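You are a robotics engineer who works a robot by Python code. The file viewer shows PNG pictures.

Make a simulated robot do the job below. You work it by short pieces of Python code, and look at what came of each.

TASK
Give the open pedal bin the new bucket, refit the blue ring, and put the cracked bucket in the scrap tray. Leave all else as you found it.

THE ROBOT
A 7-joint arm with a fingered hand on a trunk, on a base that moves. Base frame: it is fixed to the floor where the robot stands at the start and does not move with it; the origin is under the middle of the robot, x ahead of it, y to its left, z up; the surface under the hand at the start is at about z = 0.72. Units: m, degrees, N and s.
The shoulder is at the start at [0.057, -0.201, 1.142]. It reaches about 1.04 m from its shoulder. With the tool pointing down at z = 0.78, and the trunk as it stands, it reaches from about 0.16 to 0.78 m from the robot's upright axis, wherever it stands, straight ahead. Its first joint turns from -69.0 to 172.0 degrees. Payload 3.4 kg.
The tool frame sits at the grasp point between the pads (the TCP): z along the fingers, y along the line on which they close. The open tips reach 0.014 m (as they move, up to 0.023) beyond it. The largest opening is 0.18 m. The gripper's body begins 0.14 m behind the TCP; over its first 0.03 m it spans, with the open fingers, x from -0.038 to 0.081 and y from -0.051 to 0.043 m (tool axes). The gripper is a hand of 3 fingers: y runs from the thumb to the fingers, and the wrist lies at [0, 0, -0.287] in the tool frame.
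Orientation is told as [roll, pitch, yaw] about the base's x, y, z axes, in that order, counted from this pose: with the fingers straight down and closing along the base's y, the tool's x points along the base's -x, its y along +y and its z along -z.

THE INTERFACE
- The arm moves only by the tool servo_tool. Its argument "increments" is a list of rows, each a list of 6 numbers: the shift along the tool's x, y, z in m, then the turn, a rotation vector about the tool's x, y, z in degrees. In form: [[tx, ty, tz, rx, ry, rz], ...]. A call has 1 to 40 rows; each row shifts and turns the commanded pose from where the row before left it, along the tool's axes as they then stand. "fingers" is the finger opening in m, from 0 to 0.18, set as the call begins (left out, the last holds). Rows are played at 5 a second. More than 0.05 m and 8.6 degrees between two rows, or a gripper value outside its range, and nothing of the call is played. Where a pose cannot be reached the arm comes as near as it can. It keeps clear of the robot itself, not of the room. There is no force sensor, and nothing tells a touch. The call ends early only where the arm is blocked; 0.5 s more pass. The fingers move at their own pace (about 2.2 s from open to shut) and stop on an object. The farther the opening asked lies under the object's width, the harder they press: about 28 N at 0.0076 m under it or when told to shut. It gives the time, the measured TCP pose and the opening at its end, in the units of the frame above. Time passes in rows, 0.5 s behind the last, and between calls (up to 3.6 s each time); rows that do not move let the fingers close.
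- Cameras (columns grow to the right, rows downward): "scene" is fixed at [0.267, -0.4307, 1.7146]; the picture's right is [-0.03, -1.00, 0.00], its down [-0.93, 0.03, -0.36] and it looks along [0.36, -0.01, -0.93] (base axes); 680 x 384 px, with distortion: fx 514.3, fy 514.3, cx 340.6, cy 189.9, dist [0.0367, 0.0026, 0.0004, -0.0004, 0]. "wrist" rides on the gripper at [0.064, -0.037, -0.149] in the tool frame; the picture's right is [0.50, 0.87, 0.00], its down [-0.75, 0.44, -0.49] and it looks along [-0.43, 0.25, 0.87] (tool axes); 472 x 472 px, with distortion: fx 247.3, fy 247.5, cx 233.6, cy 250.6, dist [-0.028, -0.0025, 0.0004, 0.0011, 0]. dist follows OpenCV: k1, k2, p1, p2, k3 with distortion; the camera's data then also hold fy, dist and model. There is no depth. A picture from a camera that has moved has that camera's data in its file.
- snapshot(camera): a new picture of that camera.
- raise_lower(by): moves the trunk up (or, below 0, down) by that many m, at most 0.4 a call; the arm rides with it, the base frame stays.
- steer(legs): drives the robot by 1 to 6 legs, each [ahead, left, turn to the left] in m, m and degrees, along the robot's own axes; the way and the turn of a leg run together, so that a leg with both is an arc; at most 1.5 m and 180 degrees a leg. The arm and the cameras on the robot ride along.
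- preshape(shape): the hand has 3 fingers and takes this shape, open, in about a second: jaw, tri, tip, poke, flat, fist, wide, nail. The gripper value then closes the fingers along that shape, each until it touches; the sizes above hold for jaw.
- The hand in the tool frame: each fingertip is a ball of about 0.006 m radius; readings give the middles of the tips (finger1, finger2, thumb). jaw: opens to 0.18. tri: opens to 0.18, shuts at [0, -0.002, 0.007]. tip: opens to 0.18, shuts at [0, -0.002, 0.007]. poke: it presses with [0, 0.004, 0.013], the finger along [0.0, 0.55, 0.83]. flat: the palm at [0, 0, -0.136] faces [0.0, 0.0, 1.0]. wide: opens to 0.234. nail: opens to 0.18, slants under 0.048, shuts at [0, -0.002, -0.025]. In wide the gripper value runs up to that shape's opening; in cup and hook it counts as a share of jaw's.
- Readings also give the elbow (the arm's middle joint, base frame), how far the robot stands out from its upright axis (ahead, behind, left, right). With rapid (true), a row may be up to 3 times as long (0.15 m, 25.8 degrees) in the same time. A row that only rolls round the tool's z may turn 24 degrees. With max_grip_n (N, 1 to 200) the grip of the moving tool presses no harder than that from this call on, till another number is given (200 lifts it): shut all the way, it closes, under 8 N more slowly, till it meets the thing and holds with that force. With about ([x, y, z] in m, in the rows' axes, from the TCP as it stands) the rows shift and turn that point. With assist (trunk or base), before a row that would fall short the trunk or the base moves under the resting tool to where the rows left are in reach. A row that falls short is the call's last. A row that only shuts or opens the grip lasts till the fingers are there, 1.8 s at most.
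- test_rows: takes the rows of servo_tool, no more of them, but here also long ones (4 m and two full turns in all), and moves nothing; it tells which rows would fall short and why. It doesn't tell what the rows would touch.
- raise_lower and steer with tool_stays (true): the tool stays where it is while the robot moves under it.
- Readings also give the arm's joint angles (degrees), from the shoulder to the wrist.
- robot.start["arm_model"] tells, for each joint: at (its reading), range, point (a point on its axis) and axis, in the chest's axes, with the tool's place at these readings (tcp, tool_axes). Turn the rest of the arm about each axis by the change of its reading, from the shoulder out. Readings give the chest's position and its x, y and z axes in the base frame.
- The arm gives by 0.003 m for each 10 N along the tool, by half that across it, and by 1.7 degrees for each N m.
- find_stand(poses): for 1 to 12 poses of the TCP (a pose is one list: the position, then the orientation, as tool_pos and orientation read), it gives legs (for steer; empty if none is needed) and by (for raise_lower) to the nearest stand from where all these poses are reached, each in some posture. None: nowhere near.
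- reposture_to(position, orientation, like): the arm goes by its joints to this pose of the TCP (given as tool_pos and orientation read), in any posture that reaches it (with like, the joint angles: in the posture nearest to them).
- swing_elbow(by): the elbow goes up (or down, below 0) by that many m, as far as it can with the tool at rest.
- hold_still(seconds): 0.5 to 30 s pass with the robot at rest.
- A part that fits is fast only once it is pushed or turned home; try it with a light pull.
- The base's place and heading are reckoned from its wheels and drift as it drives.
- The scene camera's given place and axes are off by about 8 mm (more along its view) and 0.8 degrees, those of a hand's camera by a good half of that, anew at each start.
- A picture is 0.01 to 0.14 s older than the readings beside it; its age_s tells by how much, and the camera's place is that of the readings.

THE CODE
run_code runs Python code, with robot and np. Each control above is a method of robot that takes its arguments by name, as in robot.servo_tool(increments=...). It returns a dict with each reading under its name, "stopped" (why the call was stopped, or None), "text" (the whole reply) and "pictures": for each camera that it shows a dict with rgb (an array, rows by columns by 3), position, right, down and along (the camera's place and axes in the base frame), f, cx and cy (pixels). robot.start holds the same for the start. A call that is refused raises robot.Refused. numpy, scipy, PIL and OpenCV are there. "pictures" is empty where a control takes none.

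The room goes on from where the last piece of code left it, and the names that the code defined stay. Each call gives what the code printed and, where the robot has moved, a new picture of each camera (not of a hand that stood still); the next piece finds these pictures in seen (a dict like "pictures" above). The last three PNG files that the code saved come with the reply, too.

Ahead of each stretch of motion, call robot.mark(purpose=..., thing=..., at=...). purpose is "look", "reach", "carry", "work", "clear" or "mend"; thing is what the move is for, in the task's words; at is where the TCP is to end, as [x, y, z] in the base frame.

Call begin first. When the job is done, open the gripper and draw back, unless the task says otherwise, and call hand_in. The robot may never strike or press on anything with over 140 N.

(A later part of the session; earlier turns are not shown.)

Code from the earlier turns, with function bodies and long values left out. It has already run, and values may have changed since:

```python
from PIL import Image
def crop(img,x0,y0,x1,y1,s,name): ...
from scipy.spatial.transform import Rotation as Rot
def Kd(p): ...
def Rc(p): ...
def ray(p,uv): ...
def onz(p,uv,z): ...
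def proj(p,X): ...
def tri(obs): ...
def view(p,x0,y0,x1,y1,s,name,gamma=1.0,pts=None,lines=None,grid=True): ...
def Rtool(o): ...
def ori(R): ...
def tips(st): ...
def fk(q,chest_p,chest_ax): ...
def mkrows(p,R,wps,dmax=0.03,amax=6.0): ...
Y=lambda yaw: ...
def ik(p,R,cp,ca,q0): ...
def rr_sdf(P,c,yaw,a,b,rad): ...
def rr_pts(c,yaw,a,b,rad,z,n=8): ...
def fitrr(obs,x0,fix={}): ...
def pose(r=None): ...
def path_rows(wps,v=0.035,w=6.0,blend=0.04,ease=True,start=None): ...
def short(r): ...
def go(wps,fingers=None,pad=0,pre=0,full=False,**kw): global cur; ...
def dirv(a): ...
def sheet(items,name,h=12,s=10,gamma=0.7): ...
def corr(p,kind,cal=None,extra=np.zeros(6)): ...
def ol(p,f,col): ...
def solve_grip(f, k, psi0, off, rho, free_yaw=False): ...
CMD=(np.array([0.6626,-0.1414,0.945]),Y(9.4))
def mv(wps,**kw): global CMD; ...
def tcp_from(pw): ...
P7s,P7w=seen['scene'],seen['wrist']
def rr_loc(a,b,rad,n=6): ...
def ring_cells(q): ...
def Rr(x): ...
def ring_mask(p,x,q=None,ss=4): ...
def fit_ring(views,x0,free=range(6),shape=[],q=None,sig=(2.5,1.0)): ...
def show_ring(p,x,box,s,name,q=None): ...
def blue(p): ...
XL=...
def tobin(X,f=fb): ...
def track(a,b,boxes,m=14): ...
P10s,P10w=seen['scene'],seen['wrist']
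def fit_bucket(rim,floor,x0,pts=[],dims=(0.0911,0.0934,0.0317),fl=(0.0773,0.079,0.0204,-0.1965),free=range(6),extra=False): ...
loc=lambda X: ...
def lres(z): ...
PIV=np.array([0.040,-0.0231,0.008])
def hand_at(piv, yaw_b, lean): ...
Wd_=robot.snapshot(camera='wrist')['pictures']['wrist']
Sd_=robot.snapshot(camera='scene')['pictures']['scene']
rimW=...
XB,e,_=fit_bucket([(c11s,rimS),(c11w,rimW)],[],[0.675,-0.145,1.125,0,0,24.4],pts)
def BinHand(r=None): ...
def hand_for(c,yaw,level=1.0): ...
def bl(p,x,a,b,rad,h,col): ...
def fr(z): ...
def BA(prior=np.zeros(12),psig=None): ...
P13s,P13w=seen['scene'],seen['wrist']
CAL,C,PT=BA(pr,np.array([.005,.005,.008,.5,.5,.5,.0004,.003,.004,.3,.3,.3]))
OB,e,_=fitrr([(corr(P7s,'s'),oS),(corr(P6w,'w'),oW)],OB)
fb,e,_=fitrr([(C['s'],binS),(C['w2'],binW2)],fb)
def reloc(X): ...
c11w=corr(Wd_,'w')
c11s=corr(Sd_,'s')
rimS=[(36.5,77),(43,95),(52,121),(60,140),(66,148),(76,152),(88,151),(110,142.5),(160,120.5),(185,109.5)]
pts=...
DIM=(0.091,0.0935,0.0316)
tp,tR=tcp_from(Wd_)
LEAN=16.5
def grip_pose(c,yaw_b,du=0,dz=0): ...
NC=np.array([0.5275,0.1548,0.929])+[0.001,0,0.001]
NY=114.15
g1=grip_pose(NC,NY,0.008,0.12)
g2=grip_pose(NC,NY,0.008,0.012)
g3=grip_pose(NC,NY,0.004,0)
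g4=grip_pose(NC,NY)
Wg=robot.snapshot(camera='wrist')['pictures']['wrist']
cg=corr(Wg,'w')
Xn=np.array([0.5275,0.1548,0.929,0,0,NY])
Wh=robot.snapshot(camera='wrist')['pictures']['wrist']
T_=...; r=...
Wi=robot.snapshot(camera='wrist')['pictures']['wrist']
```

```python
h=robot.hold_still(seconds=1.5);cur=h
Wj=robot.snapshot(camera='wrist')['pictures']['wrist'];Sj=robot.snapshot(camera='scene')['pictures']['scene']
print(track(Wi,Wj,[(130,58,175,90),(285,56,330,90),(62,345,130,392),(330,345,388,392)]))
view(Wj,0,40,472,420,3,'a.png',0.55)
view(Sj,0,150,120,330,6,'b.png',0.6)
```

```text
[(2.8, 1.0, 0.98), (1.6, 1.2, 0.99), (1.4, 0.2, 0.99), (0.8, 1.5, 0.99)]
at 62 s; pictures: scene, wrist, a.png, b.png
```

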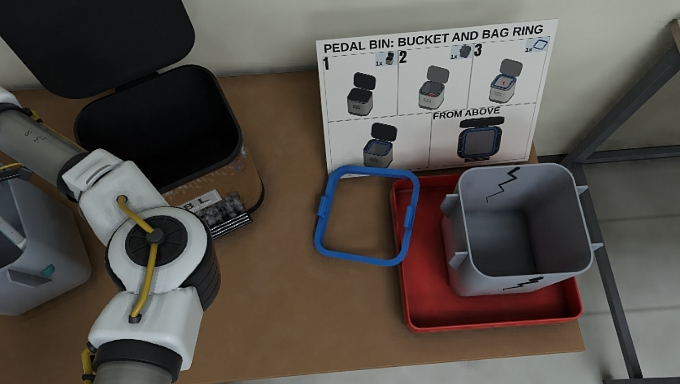

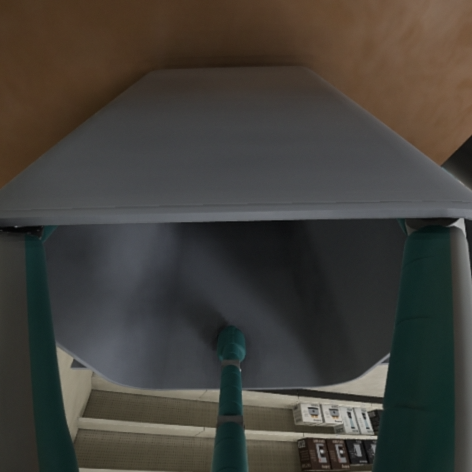

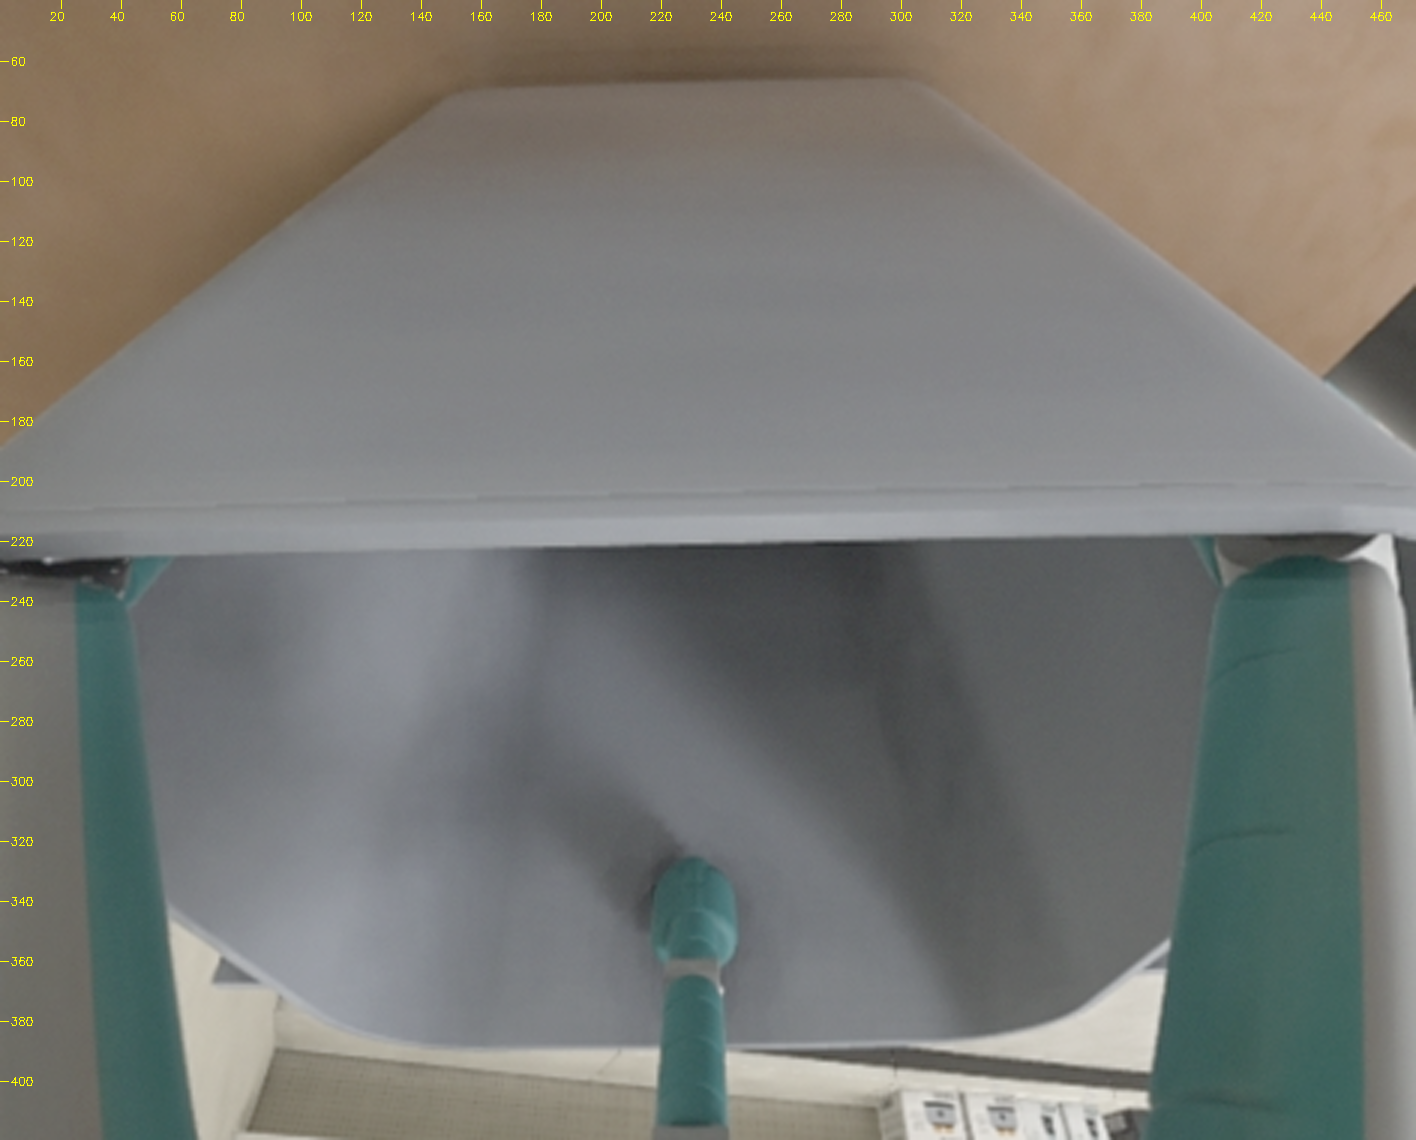

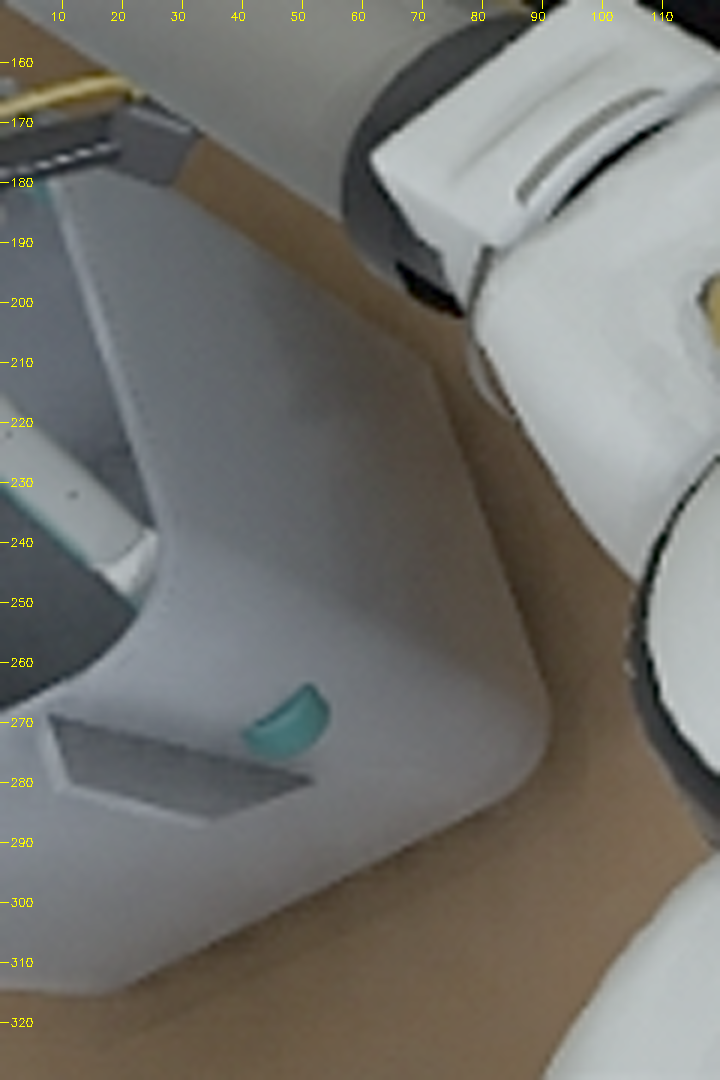

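```python
cj=corr(Wj,'w');cjs=corr(Sj,'s')
rimW=[(70,220),(120,218.7),(200,217),(260,215.5),(330,214),(400,213),(60,344),(85,363),(110,380),(130,387),(160,388.8),(200,388.7),(260,388),(310,387),(340,384),(360,377),(385,357)]
rimS=[(9.5,185),(15,203),(22,226),(25,248),(20,257),(10,263.5),(2,267.5)]
tp,tR=tcp_from(Wj)
# foot outline, from the bucket standing upright just before the lift
ch=corr(Wh,'w');foot0=[(160,73),(190,72.3),(230,72),(270,72),(298,72.3)]
FT=[(onz(ch,uv,0.72)-np.array([0.5275,0.1548,0.929]))@Rr([0,0,0,0,0,NY]) for uv in foot0];print(np.array(FT))
fa=-np.mean([f[0] for f in FT]);FOOT=(fa,fa+0.0025,0.023,-0.209)
footW=[(162,69),(190,68),(230,67),(270,66),(297,65.7)]
for rim,fl in [([(cj,rimW)],[]),([(cj,rimW)],[(cj,footW)]),([(cj,rimW),(cjs,rimS)],[(cj,footW)])]:
    X_,e,_=fit_bucket(rim,fl,[0.5275,0.157,0.947,0,3,NY],dims=DIM,fl=FOOT);Rb=Rr(X_)
    zt=Rb.T@tR[:,2];print(X_,e,'pivot',(tp+tR@PIV-X_[:3])@Rb,'lean',np.degrees(np.arctan2(zt[0],-zt[2])).round(1))
    if len(rim)==1 and fl: XN=X_
bp=tR.T@(XN[:3]-tp);bR=tR.T@Rr(XN)
def hand_for(c,yaw,pitch=0,roll=0):
    R=Rr([0,0,0,roll,pitch,yaw])@bR.T;return np.array(c)-R@bp,R
BIN=np.r_[fb[:2],0.9452];BY=24.35
wps=[hand_for([0.527,0.157,1.10],NY,1),hand_for([0.535,0.13,1.225],NY-12),hand_for([0.62,-0.05,1.23],BY+22),hand_for(np.r_[BIN[:2],1.225],BY),hand_for(np.r_[BIN[:2],1.195],BY)]
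rows=path_rows(wps,start=CMD,v=0.03,w=6,blend=0.04);print(len(rows))
print(robot.test_rows(increments=rows)['text'])
# clearance of the carried bucket from the bin and its lid along the rows
def sim(rows,start):
    p,R=start;out=[]
    for r_ in rows:
        p=p+R@r_[:3];R=R@Rot.from_rotvec(np.radians(r_[3:])).as_matrix();out.append((p,R))
    return out
BPTS=np.vstack([rr_pts([0,0],0,0.0925-0.045*d,0.095-0.045*d,0.03,-d) for d in (0,.07,.14,.209)]+[[[sx*0.048,sy*0.115,-d] for sx in(1,-1) for sy in (1,-1) for d in (0,0.06)]])
for p,R in sim(rows,CMD):
    Xw=BPTS@(R@bR).T+(p+R@bp);L=np.array([tobin(x,fb) for x in Xw])
    d=rr_sdf(Xw,fb[:2],fb[2],0.104,0.124,0.055);dbin=np.min(np.hypot(np.maximum(d,0),np.maximum(Xw[:,2]-0.972,0)))
    hgt=np.clip((L[:,2]-0.975)/np.cos(np.radians(14)),0,0.215)
    dl=np.sqrt(np.maximum(0.1+hgt*np.sin(np.radians(14))-L[:,0],0)**2+np.maximum(np.abs(L[:,1])-0.125,0)**2+(L[:,2]-0.975-hgt*np.cos(np.radians(14)))**2).min()
    print((p+R@bp).round(3),round(dbin,3),round(dl,3),end=' | ')
```

```text
[[-0.0869 -0.0617 -0.209 ]
 [-0.087  -0.0348 -0.209 ]
 [-0.0869  0.0008 -0.209 ]
 [-0.0867  0.0364 -0.209 ]
 [-0.0866  0.0615 -0.209 ]]
[  0.5258   0.1555   0.948    0.0747   2.0768 115.1678] 0.27 pivot [-0.0613 -0.0003 -0.0861] lean 18.5
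[  0.5255   0.1562   0.9476   0.0346   1.7443 115.1155] 0.38 pivot [-0.0625 -0.0003 -0.0853] lean 18.1
[  0.5281   0.1575   0.9475   0.7692   1.74   115.6409] 0.63 pivot [-0.0626  0.0022 -0.0853] lean 18.1
26
every row is in reach
fingertips at the last pose, as now bent (base frame): [[0.583, -0.094, 1.108], [0.74, -0.113, 1.155], [0.648, -0.241, 1.108]]
[0.527 0.156 0.959] 0.113 0.122 | [0.527 0.156 0.979] 0.114 0.121 | [0.527 0.156 1.008] 0.115 0.124 | [0.527 0.156 1.037] 0.116 0.124 | [0.527 0.157 1.066] 0.118 0.125 | [0.527 0.155 1.095] 0.117 0.127 | [0.529 0.152 1.123] 0.112 0.122 | [0.53  0.146 1.152] 0.106 0.119 | [0.532 0.14  1.18 ] 0.098 0.113 | [0.535 0.132 1.205] 0.092 0.109 | [0.54  0.121 1.221] 0.084 0.102 | [0.548 0.105 1.226] 0.069 0.091 | [0.557 0.087 1.226] 0.054 0.083 | [0.566 0.068 1.227] 0.046 0.077 | [0.575 0.05  1.227] 0.046 0.066 | [0.583 0.031 1.228] 0.047 0.049 | [0.592 0.012 1.228] 0.047 0.031 | [ 0.601 -0.007  1.229] 0.048 0.018 | [ 0.61  -0.026  1.229] 0.048 0.019 | [ 0.62  -0.047  1.229] 0.048 0.021 | [ 0.632 -0.069  1.229] 0.048 0.022 | [ 0.645 -0.092  1.228] 0.047 0.023 | [ 0.659 -0.116  1.226] 0.045 0.025 | [ 0.672 -0.137  1.222] 0.041 0.027 | [ 0.673 -0.141  1.205] 0.024 0.022 | [ 0.673 -0.141  1.195] 0.014 0.02 |
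at 62 s; pictures: scene, wrist
```

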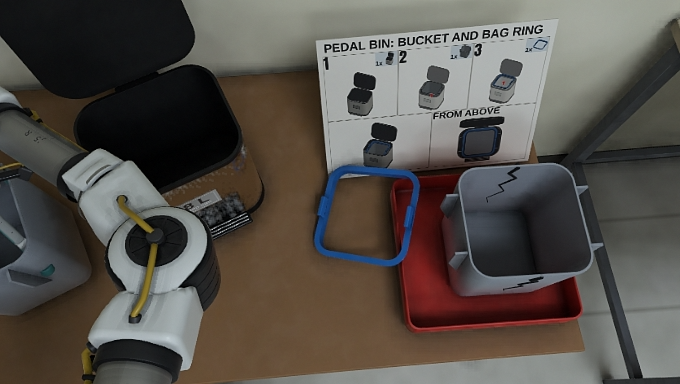

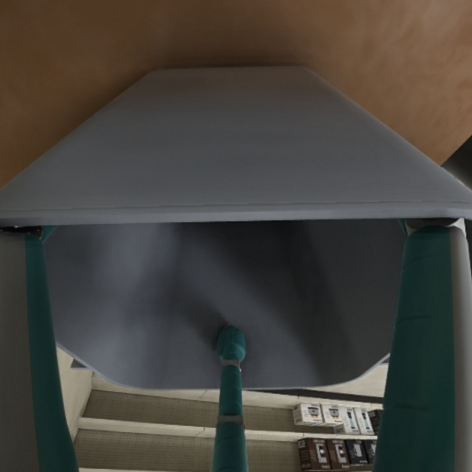

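```python
wps=[hand_for([0.527,0.157,1.10],NY,1),hand_for([0.53,0.13,1.22],NY-12),hand_for([0.585,-0.06,1.225],BY+22),hand_for(np.r_[BIN[:2],1.22]-0.012*dirv(BY),BY),hand_for(np.r_[BIN[:2],1.195],BY)]
rows=path_rows(wps,start=CMD,v=0.03,w=6,blend=0.04);print(len(rows))
t=robot.test_rows(increments=rows);print(t['text'])
mins=[]
for p,R in sim(rows,CMD):
    Xw=BPTS@(R@bR).T+(p+R@bp);L=np.array([tobin(x,fb) for x in Xw])
    d=rr_sdf(Xw,fb[:2],fb[2],0.104,0.124,0.055);dbin=np.min(np.hypot(np.maximum(d,0),np.maximum(Xw[:,2]-0.972,0)))
    hgt=np.clip((L[:,2]-0.975)/np.cos(np.radians(14)),0,0.215)
    dl=np.sqrt(np.maximum(0.1+hgt*np.sin(np.radians(14))-L[:,0],0)**2+np.maximum(np.abs(L[:,1])-0.125,0)**2+(L[:,2]-0.975-hgt*np.cos(np.radians(14)))**2).min();mins.append((dbin,dl))
print(np.array(mins).round(3).T)
if 'every row' in t['text']:
    robot.mark(purpose="carry",thing="new bucket",at=hand_for(BIN,BY)[0].tolist())
    r=mv(wps,v=0.03,w=6,blend=0.04)
```

```text
26
every row is in reach
fingertips at the last pose, as now bent (base frame): [[0.583, -0.094, 1.109], [0.74, -0.113, 1.155], [0.648, -0.241, 1.109]]
[[0.113 0.114 0.115 0.116 0.118 0.117 0.112 0.107 0.099 0.092 0.082 0.067
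  0.051 0.042 0.041 0.042 0.042 0.043 0.043 0.043 0.043 0.042 0.04  0.037
  0.023 0.014]
 [0.122 0.121 0.124 0.124 0.125 0.127 0.122 0.12  0.115 0.112 0.106 0.099
  0.094 0.09  0.082 0.068 0.053 0.046 0.05  0.053 0.052 0.047 0.042 0.037
  0.026 0.02 ]]
26 rows
{'t': 67.4, 'tool_pos': [0.6532, -0.1514, 1.1319], 'orientation': [9.1, -15.6, -7.8], 'width': 0.1793, 'joint angles': [92.9, 41.8, -76.9, 83.1, -96.0, 87.6, 137.2], 'stopped': None}
tips [[0.0792, 0.046, 0.0091], [-0.0839, 0.0482, 0.007], [-0.0002, -0.0926, 0.0086]] chest [0.0095, -0.0066, 1.3049]
at 67 s; pictures: scene, wrist
```

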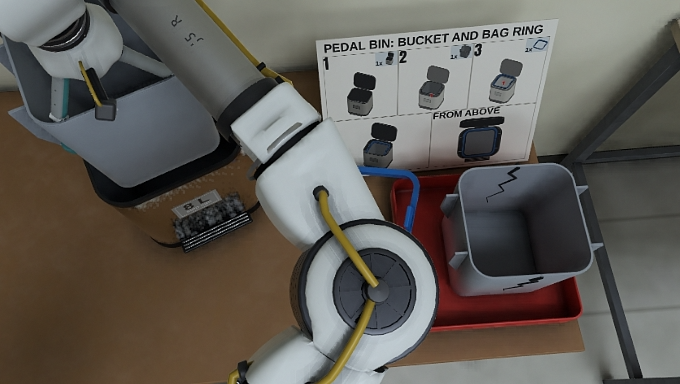

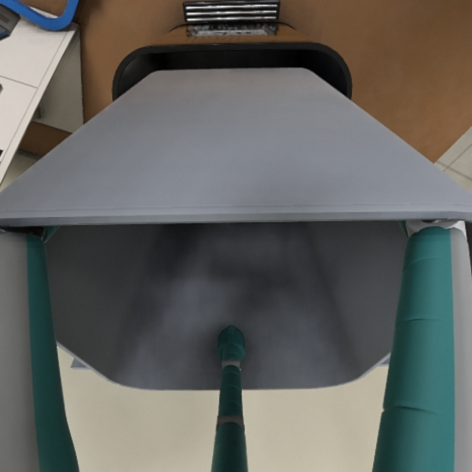

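```python
P14s,P14w=seen['scene'],seen['wrist']
c14w=corr(P14w,'w');c14s=corr(P14s,'s');tp,tR=tcp_from(P14w)
Xb=np.r_[tp+tR@bp,Rot.from_matrix(tR@bR).as_euler('xyz',degrees=True)];print(Xb,tobin(Xb[:3],fb))
view(c14w,90,0,380,150,5,'a.png',0.5,lines=[ol(c14w,fb,(255,0,255)),bl(c14w,Xb,*FOOT,(255,255,0))])
view(c14w,0,190,472,400,3,'b.png',0.55,lines=[bl(c14w,Xb,*DIM,0,(255,255,0))])
view(c14s,0,20,260,220,5,'c.png',0.55,lines=[ol(c14s,fb,(255,0,255)),bl(c14s,Xb,*FOOT,(255,255,0)),bl(c14s,Xb,*DIM,0,(255,255,0))])
```

```text
[ 0.673  -0.1407  1.1955 -0.4483  0.3349 24.5208] [-0.0005 -0.      1.1955]
at 67 s; pictures: a.png, b.png, c.png
```

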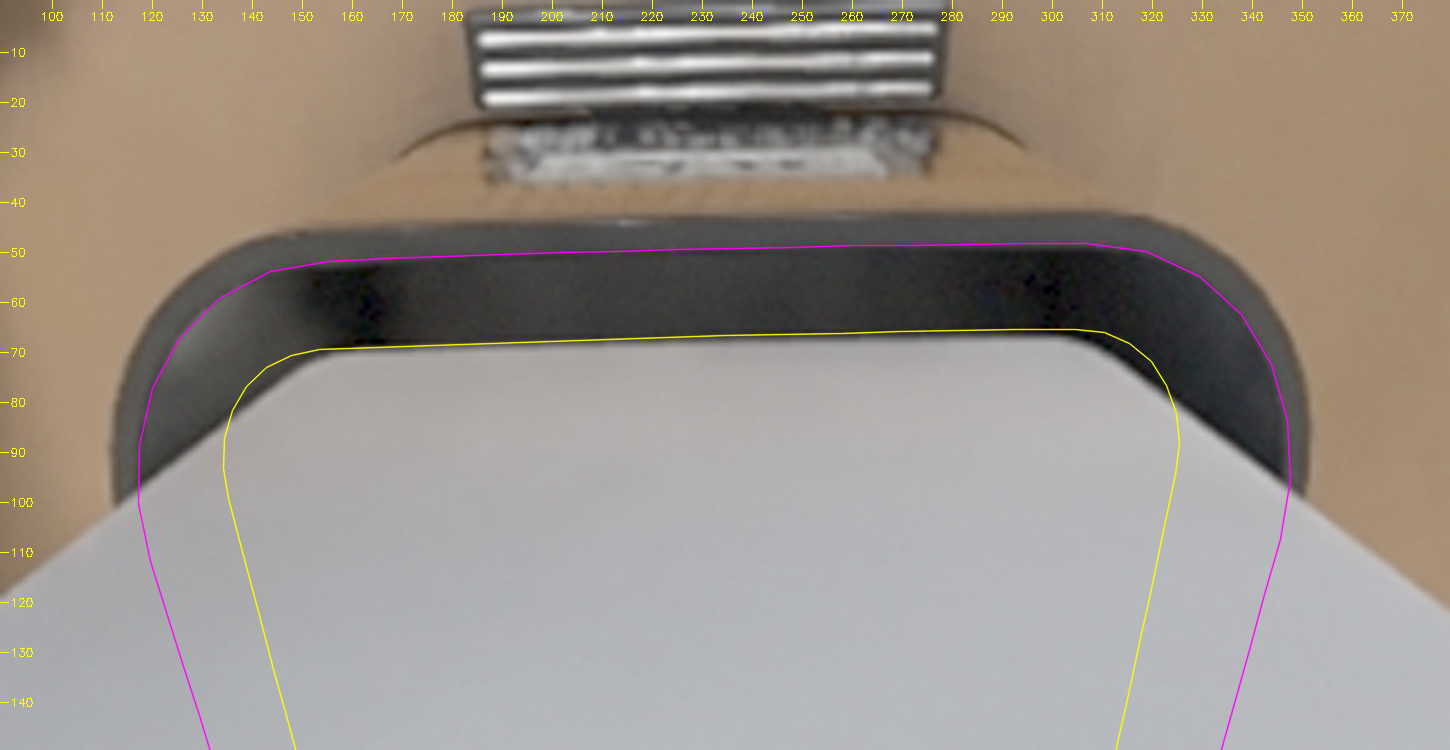

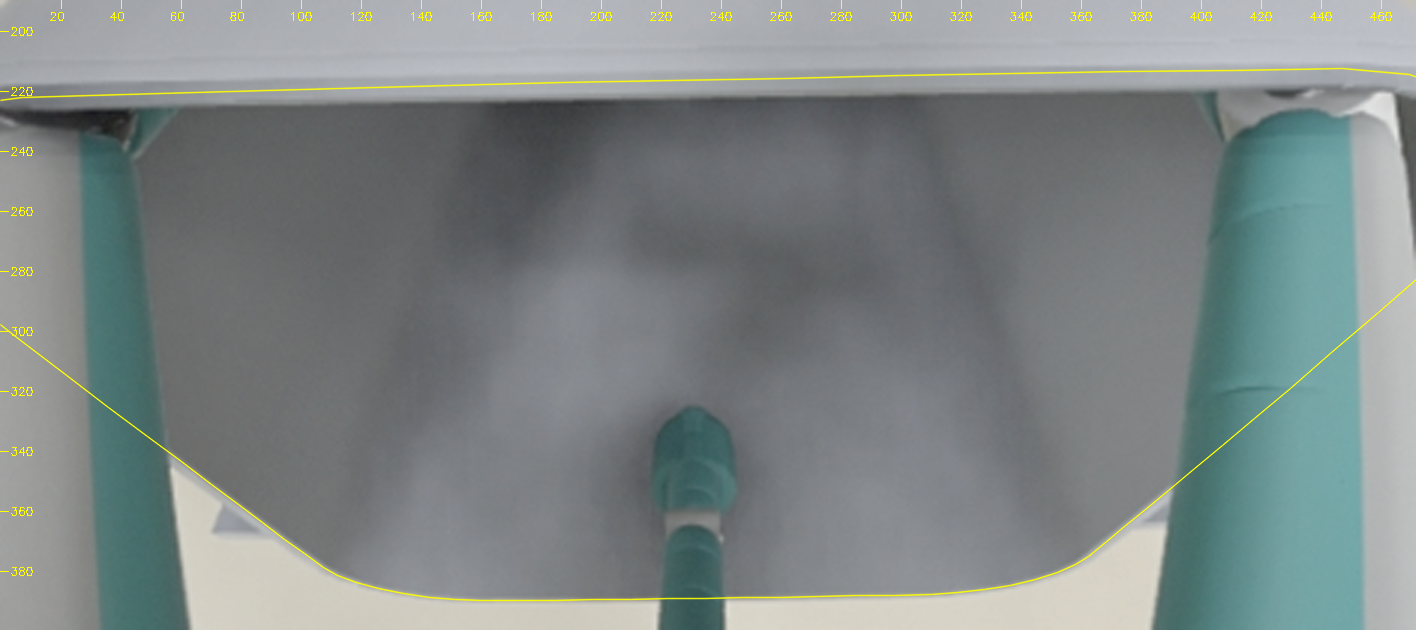

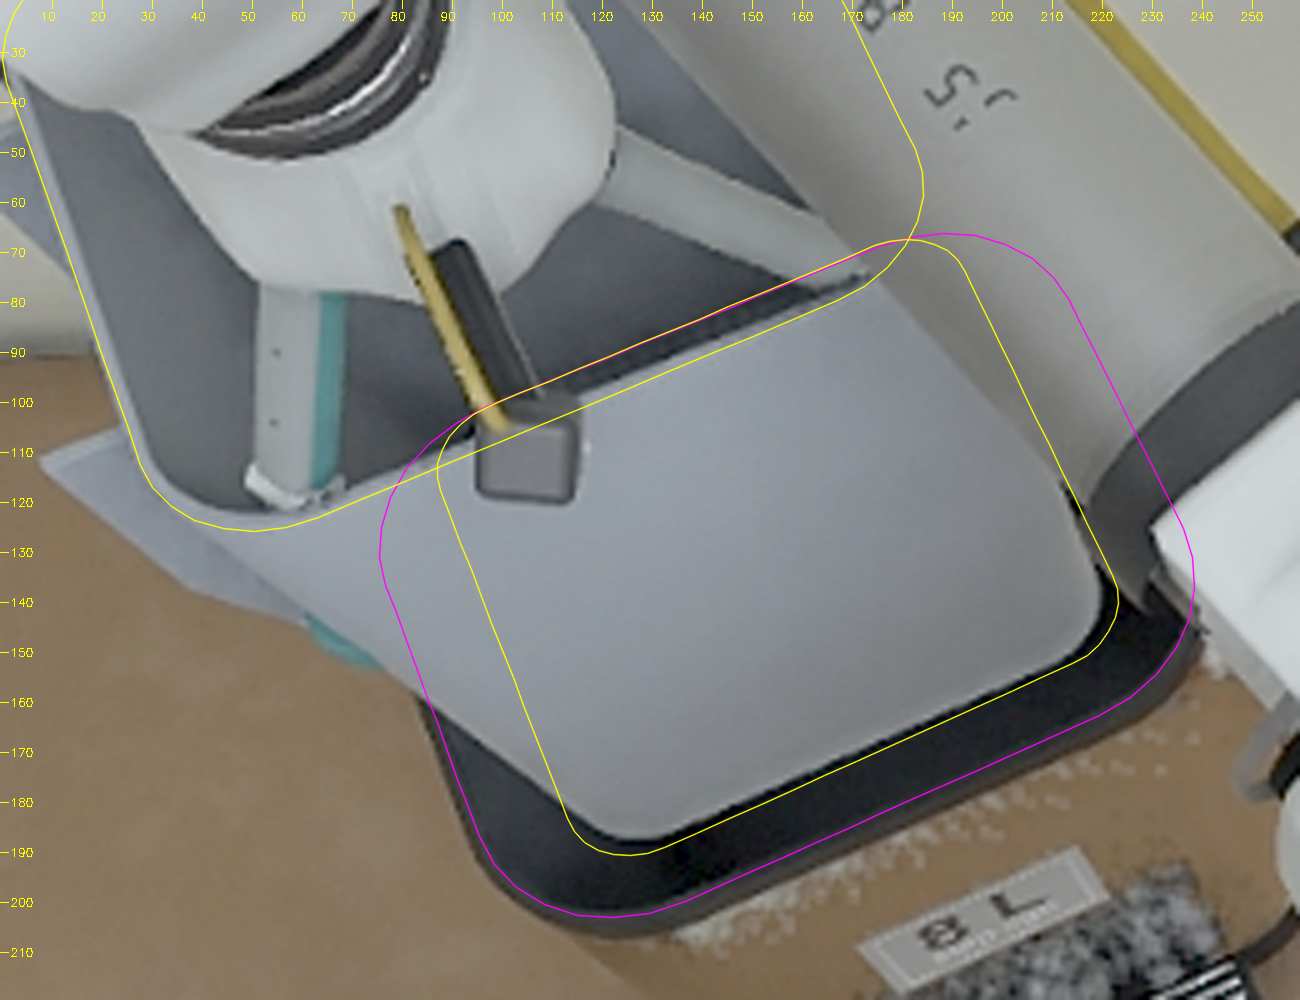

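```python
BC=BIN+0.0008*dirv(BY+90)-0.0005*dirv(BY)
w1=hand_for(np.r_[BC[:2],1.12],BY,-0.2,0.3);w2=hand_for(np.r_[BC[:2],0.965],BY,-0.2,0.3)
robot.mark(purpose="carry",thing="new bucket",at=hand_for(BC,BY)[0].tolist())
r=mv([w1,w2],v=0.022)
Wk=robot.snapshot(camera='wrist')['pictures']['wrist'];Sk=robot.snapshot(camera='scene')['pictures']['scene']
tp,tR=tcp_from(Wk);Xb=np.r_[tp+tR@bp,Rot.from_matrix(tR@bR).as_euler('xyz',degrees=True)];print(Xb,tobin(Xb[:3],fb),tp-CMD[0])
ck=corr(Wk,'w')
view(ck,0,100,472,420,3,'a.png',0.5,lines=[bl(ck,Xb,*DIM,0,(255,255,0)),ol(ck,fb,(255,0,255))])
view(Sk,60,50,280,260,5,'b.png',0.55)
```

```text
13 rows
{'t': 70.5, 'tool_pos': [0.6528, -0.1509, 0.899], 'orientation': [9.7, -15.3, -7.7], 'width': 0.1793, 'joint angles': [75.3, 42.1, -83.8, 82.2, -106.1, 66.9, 137.6], 'stopped': None}
tips [[0.0792, 0.046, 0.0091], [-0.0839, 0.0482, 0.007], [-0.0002, -0.0926, 0.0086]] chest [0.0088, -0.0059, 1.3009]
[ 0.6736 -0.1396  0.9632  0.1685  0.1405 24.6576] [0.0006 0.0007 0.9632] [ 0.0008 -0.     -0.0017]
at 71 s; pictures: scene, wrist, a.png, b.png
```

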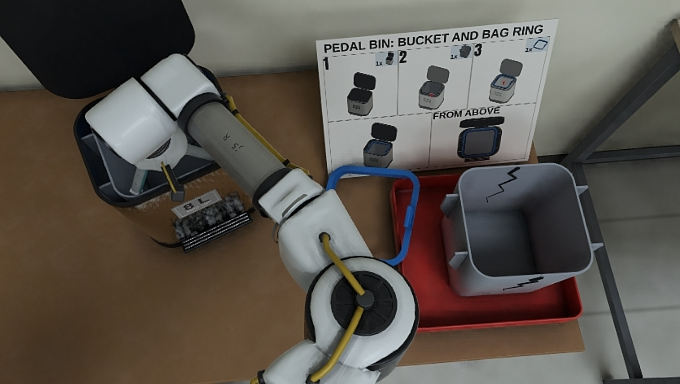

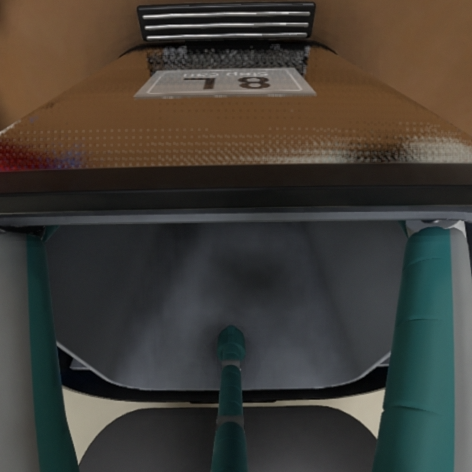

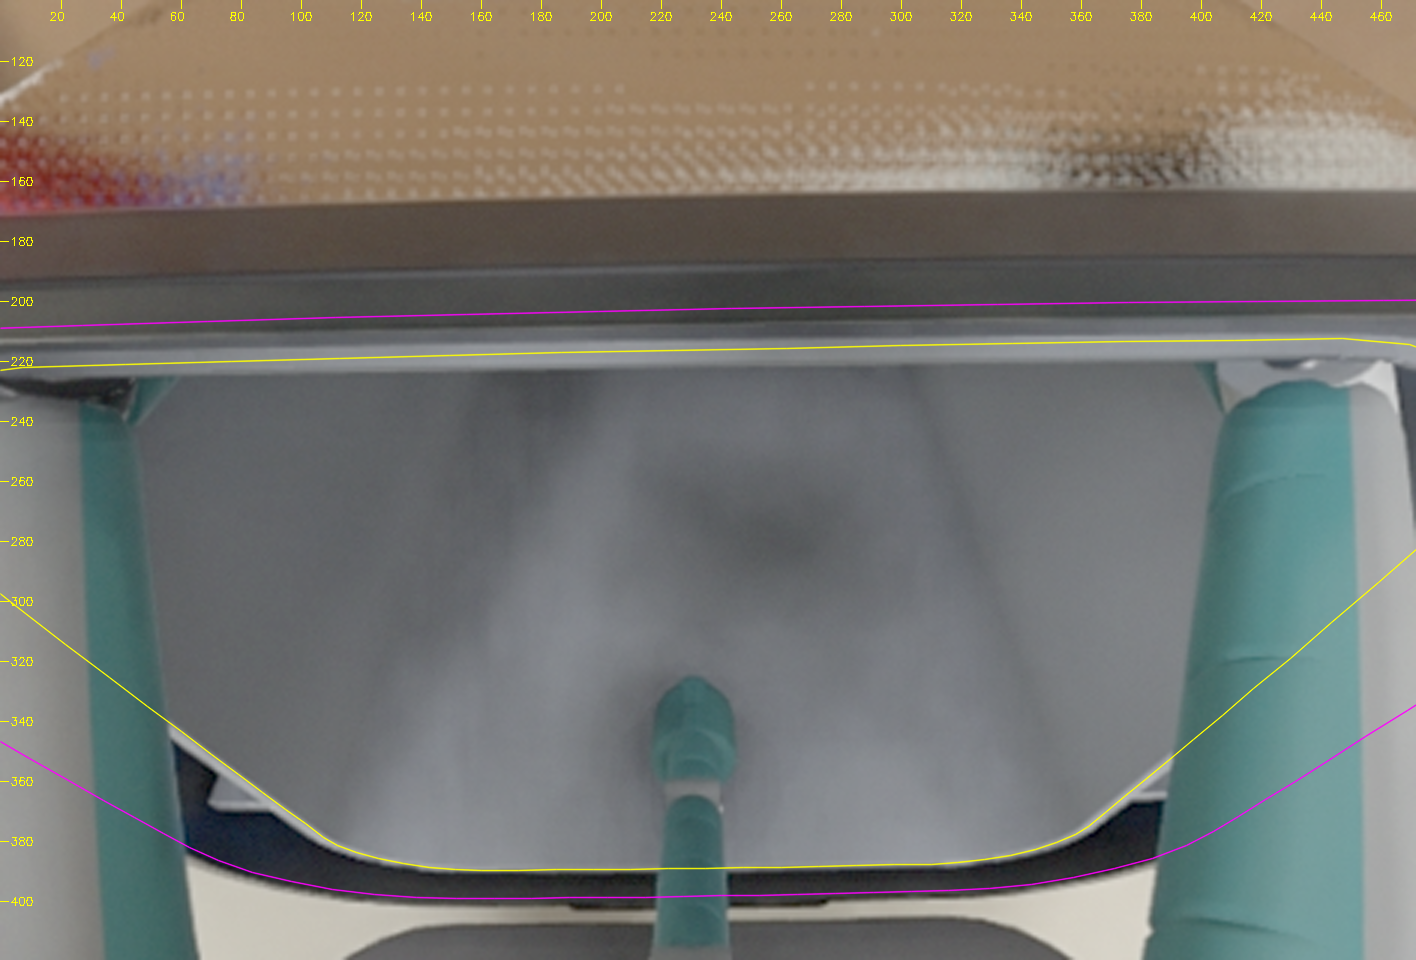

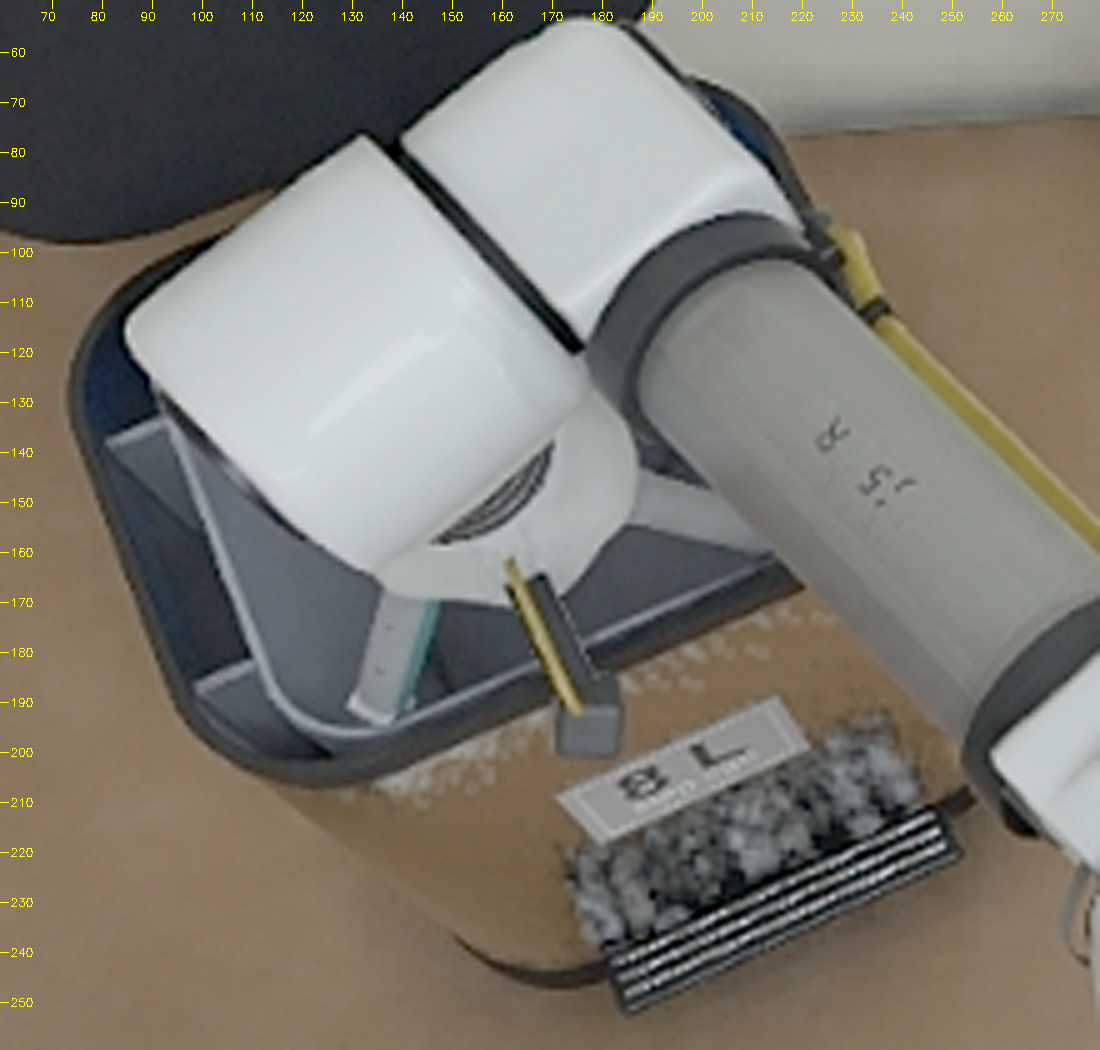

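```python
w3=hand_for(np.r_[BC[:2],0.940],BY,-0.2,0.3)
robot.mark(purpose="carry",thing="new bucket",at=w3[0].tolist())
r=mv([w3],v=0.008)
Wl=robot.snapshot(camera='wrist')['pictures']['wrist'];Sl=robot.snapshot(camera='scene')['pictures']['scene']
tp,tR=tcp_from(Wl);Xb=np.r_[tp+tR@bp,Rot.from_matrix(tR@bR).as_euler('xyz',degrees=True)];print(Xb,tobin(Xb[:3],fb),tp-CMD[0])
ck=corr(Wl,'w');cs=corr(Sl,'s')
view(ck,0,100,472,420,3,'a.png',0.5,lines=[bl(ck,Xb,*DIM,0,(255,255,0)),ol(ck,fb,(255,0,255))])
view(cs,60,50,280,260,5,'b.png',0.55,lines=[ol(cs,OB,(255,255,0))],pts=[(88,143.5),(106,191.5)])
```

```text
6 rows
{'t': 72.1, 'tool_pos': [0.6536, -0.1499, 0.8804], 'orientation': [9.5, -15.4, -7.6], 'width': 0.1792, 'joint angles': [73.9, 41.5, -85.0, 80.8, -106.9, 64.6, 137.6], 'stopped': None}
tips [[0.0792, 0.046, 0.0091], [-0.0839, 0.0482, 0.007], [-0.0002, -0.0926, 0.0086]] chest [0.0066, -0.0074, 1.304]
[ 0.6712 -0.1391  0.9441  0.0069  0.1725 24.5452] [-0.0015  0.0022  0.9441] [-0.0017  0.0003  0.0043]
at 72 s; pictures: scene, wrist, a.png, b.png
```

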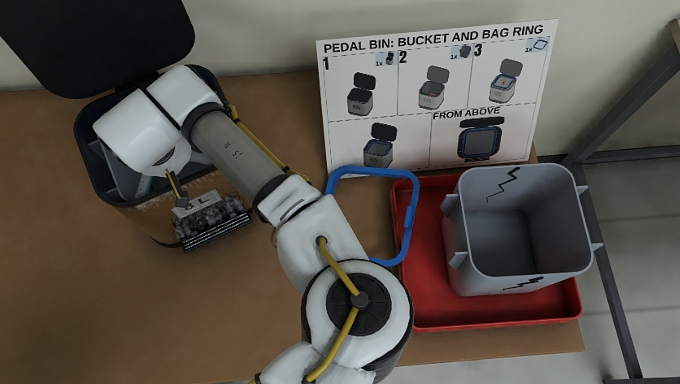

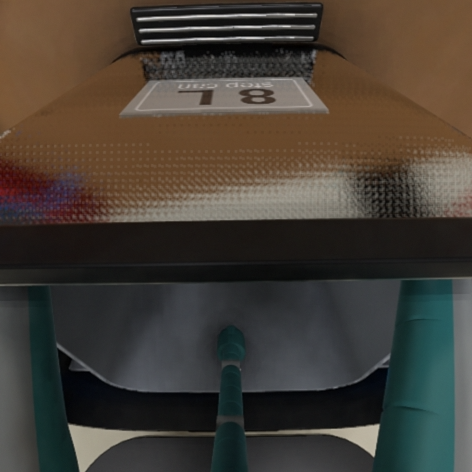

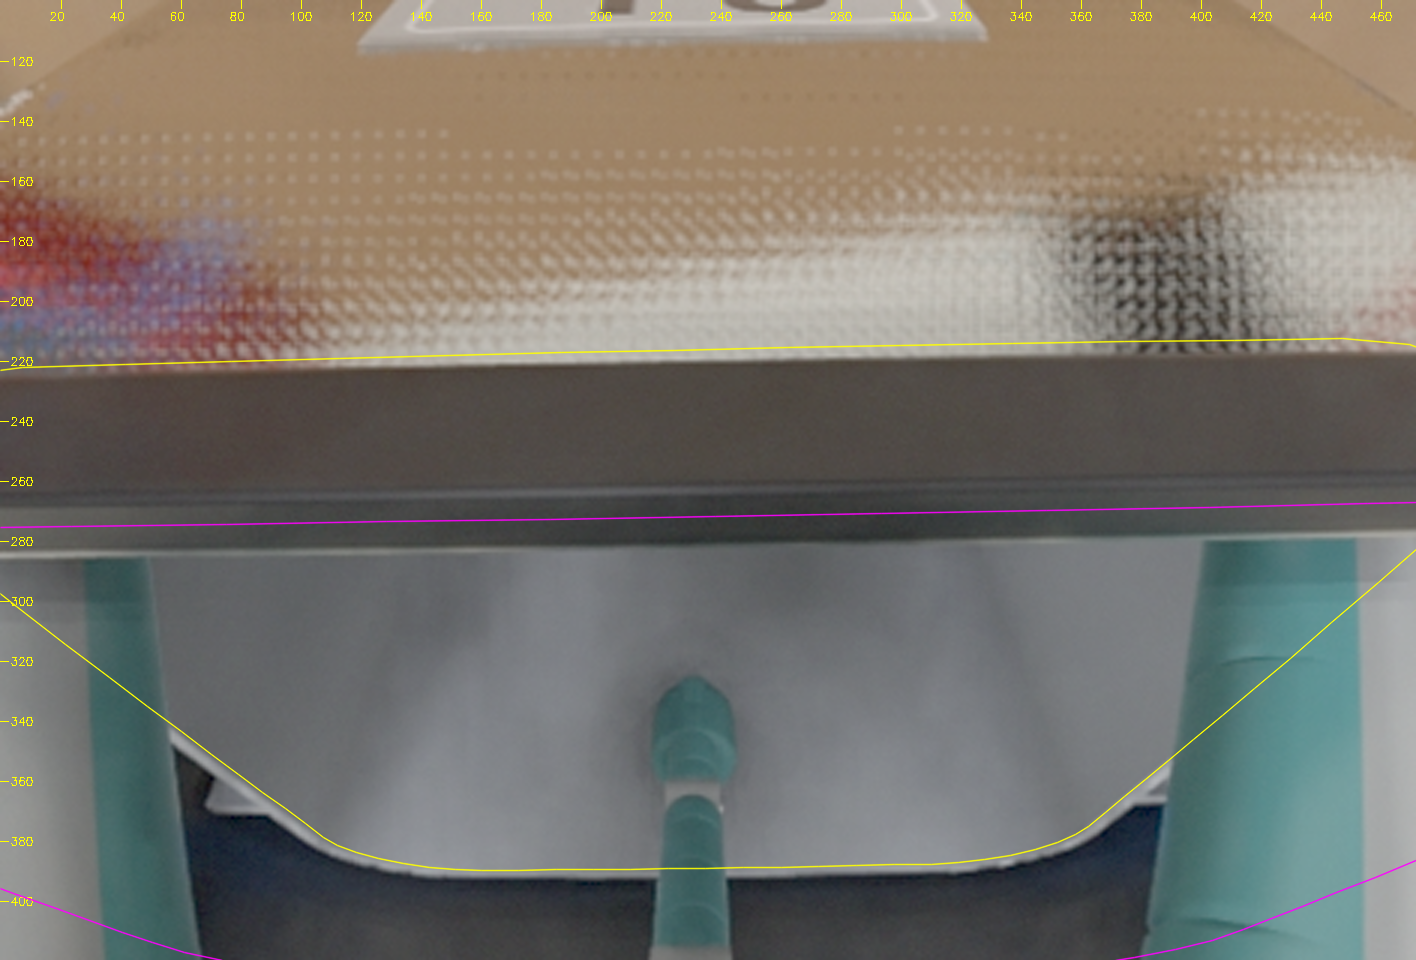

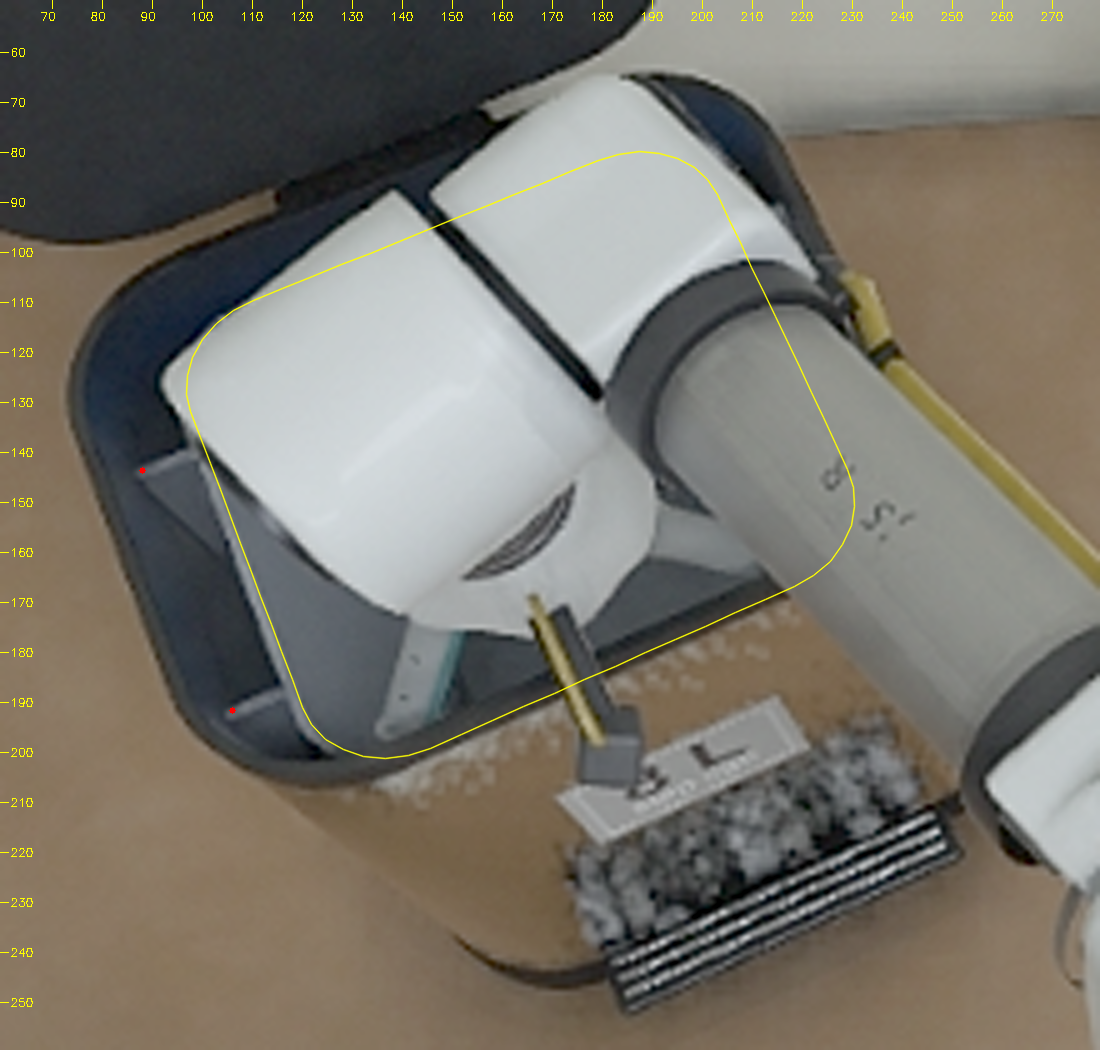

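```python
RP=dict(a=0.0833,b=0.0857,rad=0.0255,fw=0.0092,ft=0.004,h=0.0185,sw=0.003,tl=0.0195,th=0.0155,t0=0.0,t1=0.0052)
c7w=corr(P7w,'w');c13s=corr(P13s,'s');c10w=corr(P10w,'w')
f7=[[(0,200),(70,160),(90,175),(35,240),(60,400),(0,400)]]
XL,_,e=fit_ring([(c13s,[]),(c7w,f7),(c10w,[])],XL,sig=(2.5,1));print(XL,e)
show_ring(c13s,XL,(300,150,440,280),7,'a.png')
show_ring(c7w,XL,(0,150,200,400),4.5,'b.png')
tab=XL[:3]+Rr(XL)@[0,RP['b']+0.0026,0.007];print('pinch point',tab)
print('tab top far / near by rays',tri([(c13s,(323,196.5)),(c7w,(91,364.5))]),tri([(c13s,(319.8,215)),(c7w,(121,345))]))
print([XL[:3]+Rr(XL)@[s*0.0195,RP['b']+0.0026,0.0155] for s in (1,-1)])
print('lowest point',(ring_cells(RP).reshape(-1,3)@Rr(XL).T+XL[:3])[:,2].min())
view(P13s,305,185,340,230,22,'c.png',0.8)
```

```text
[  0.5823  -0.4792   0.7737 -21.6437  -6.6906 -15.6337] 0.13037756882980245
pinch point [ 0.608  -0.3985  0.7478]
tab top far / near by rays (array([ 0.6249, -0.3995,  0.7586]), [0.00018129563958084975, 0.000181295639580942]) (array([ 0.5876, -0.3904,  0.755 ]), [0.001239135439065537, 0.001239135439065584])
[array([ 0.6266, -0.4005,  0.758 ]), array([ 0.5893, -0.39  ,  0.7534])]
lowest point 0.7169049068454622
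at 72 s; pictures: a.png, b.png, c.png
```

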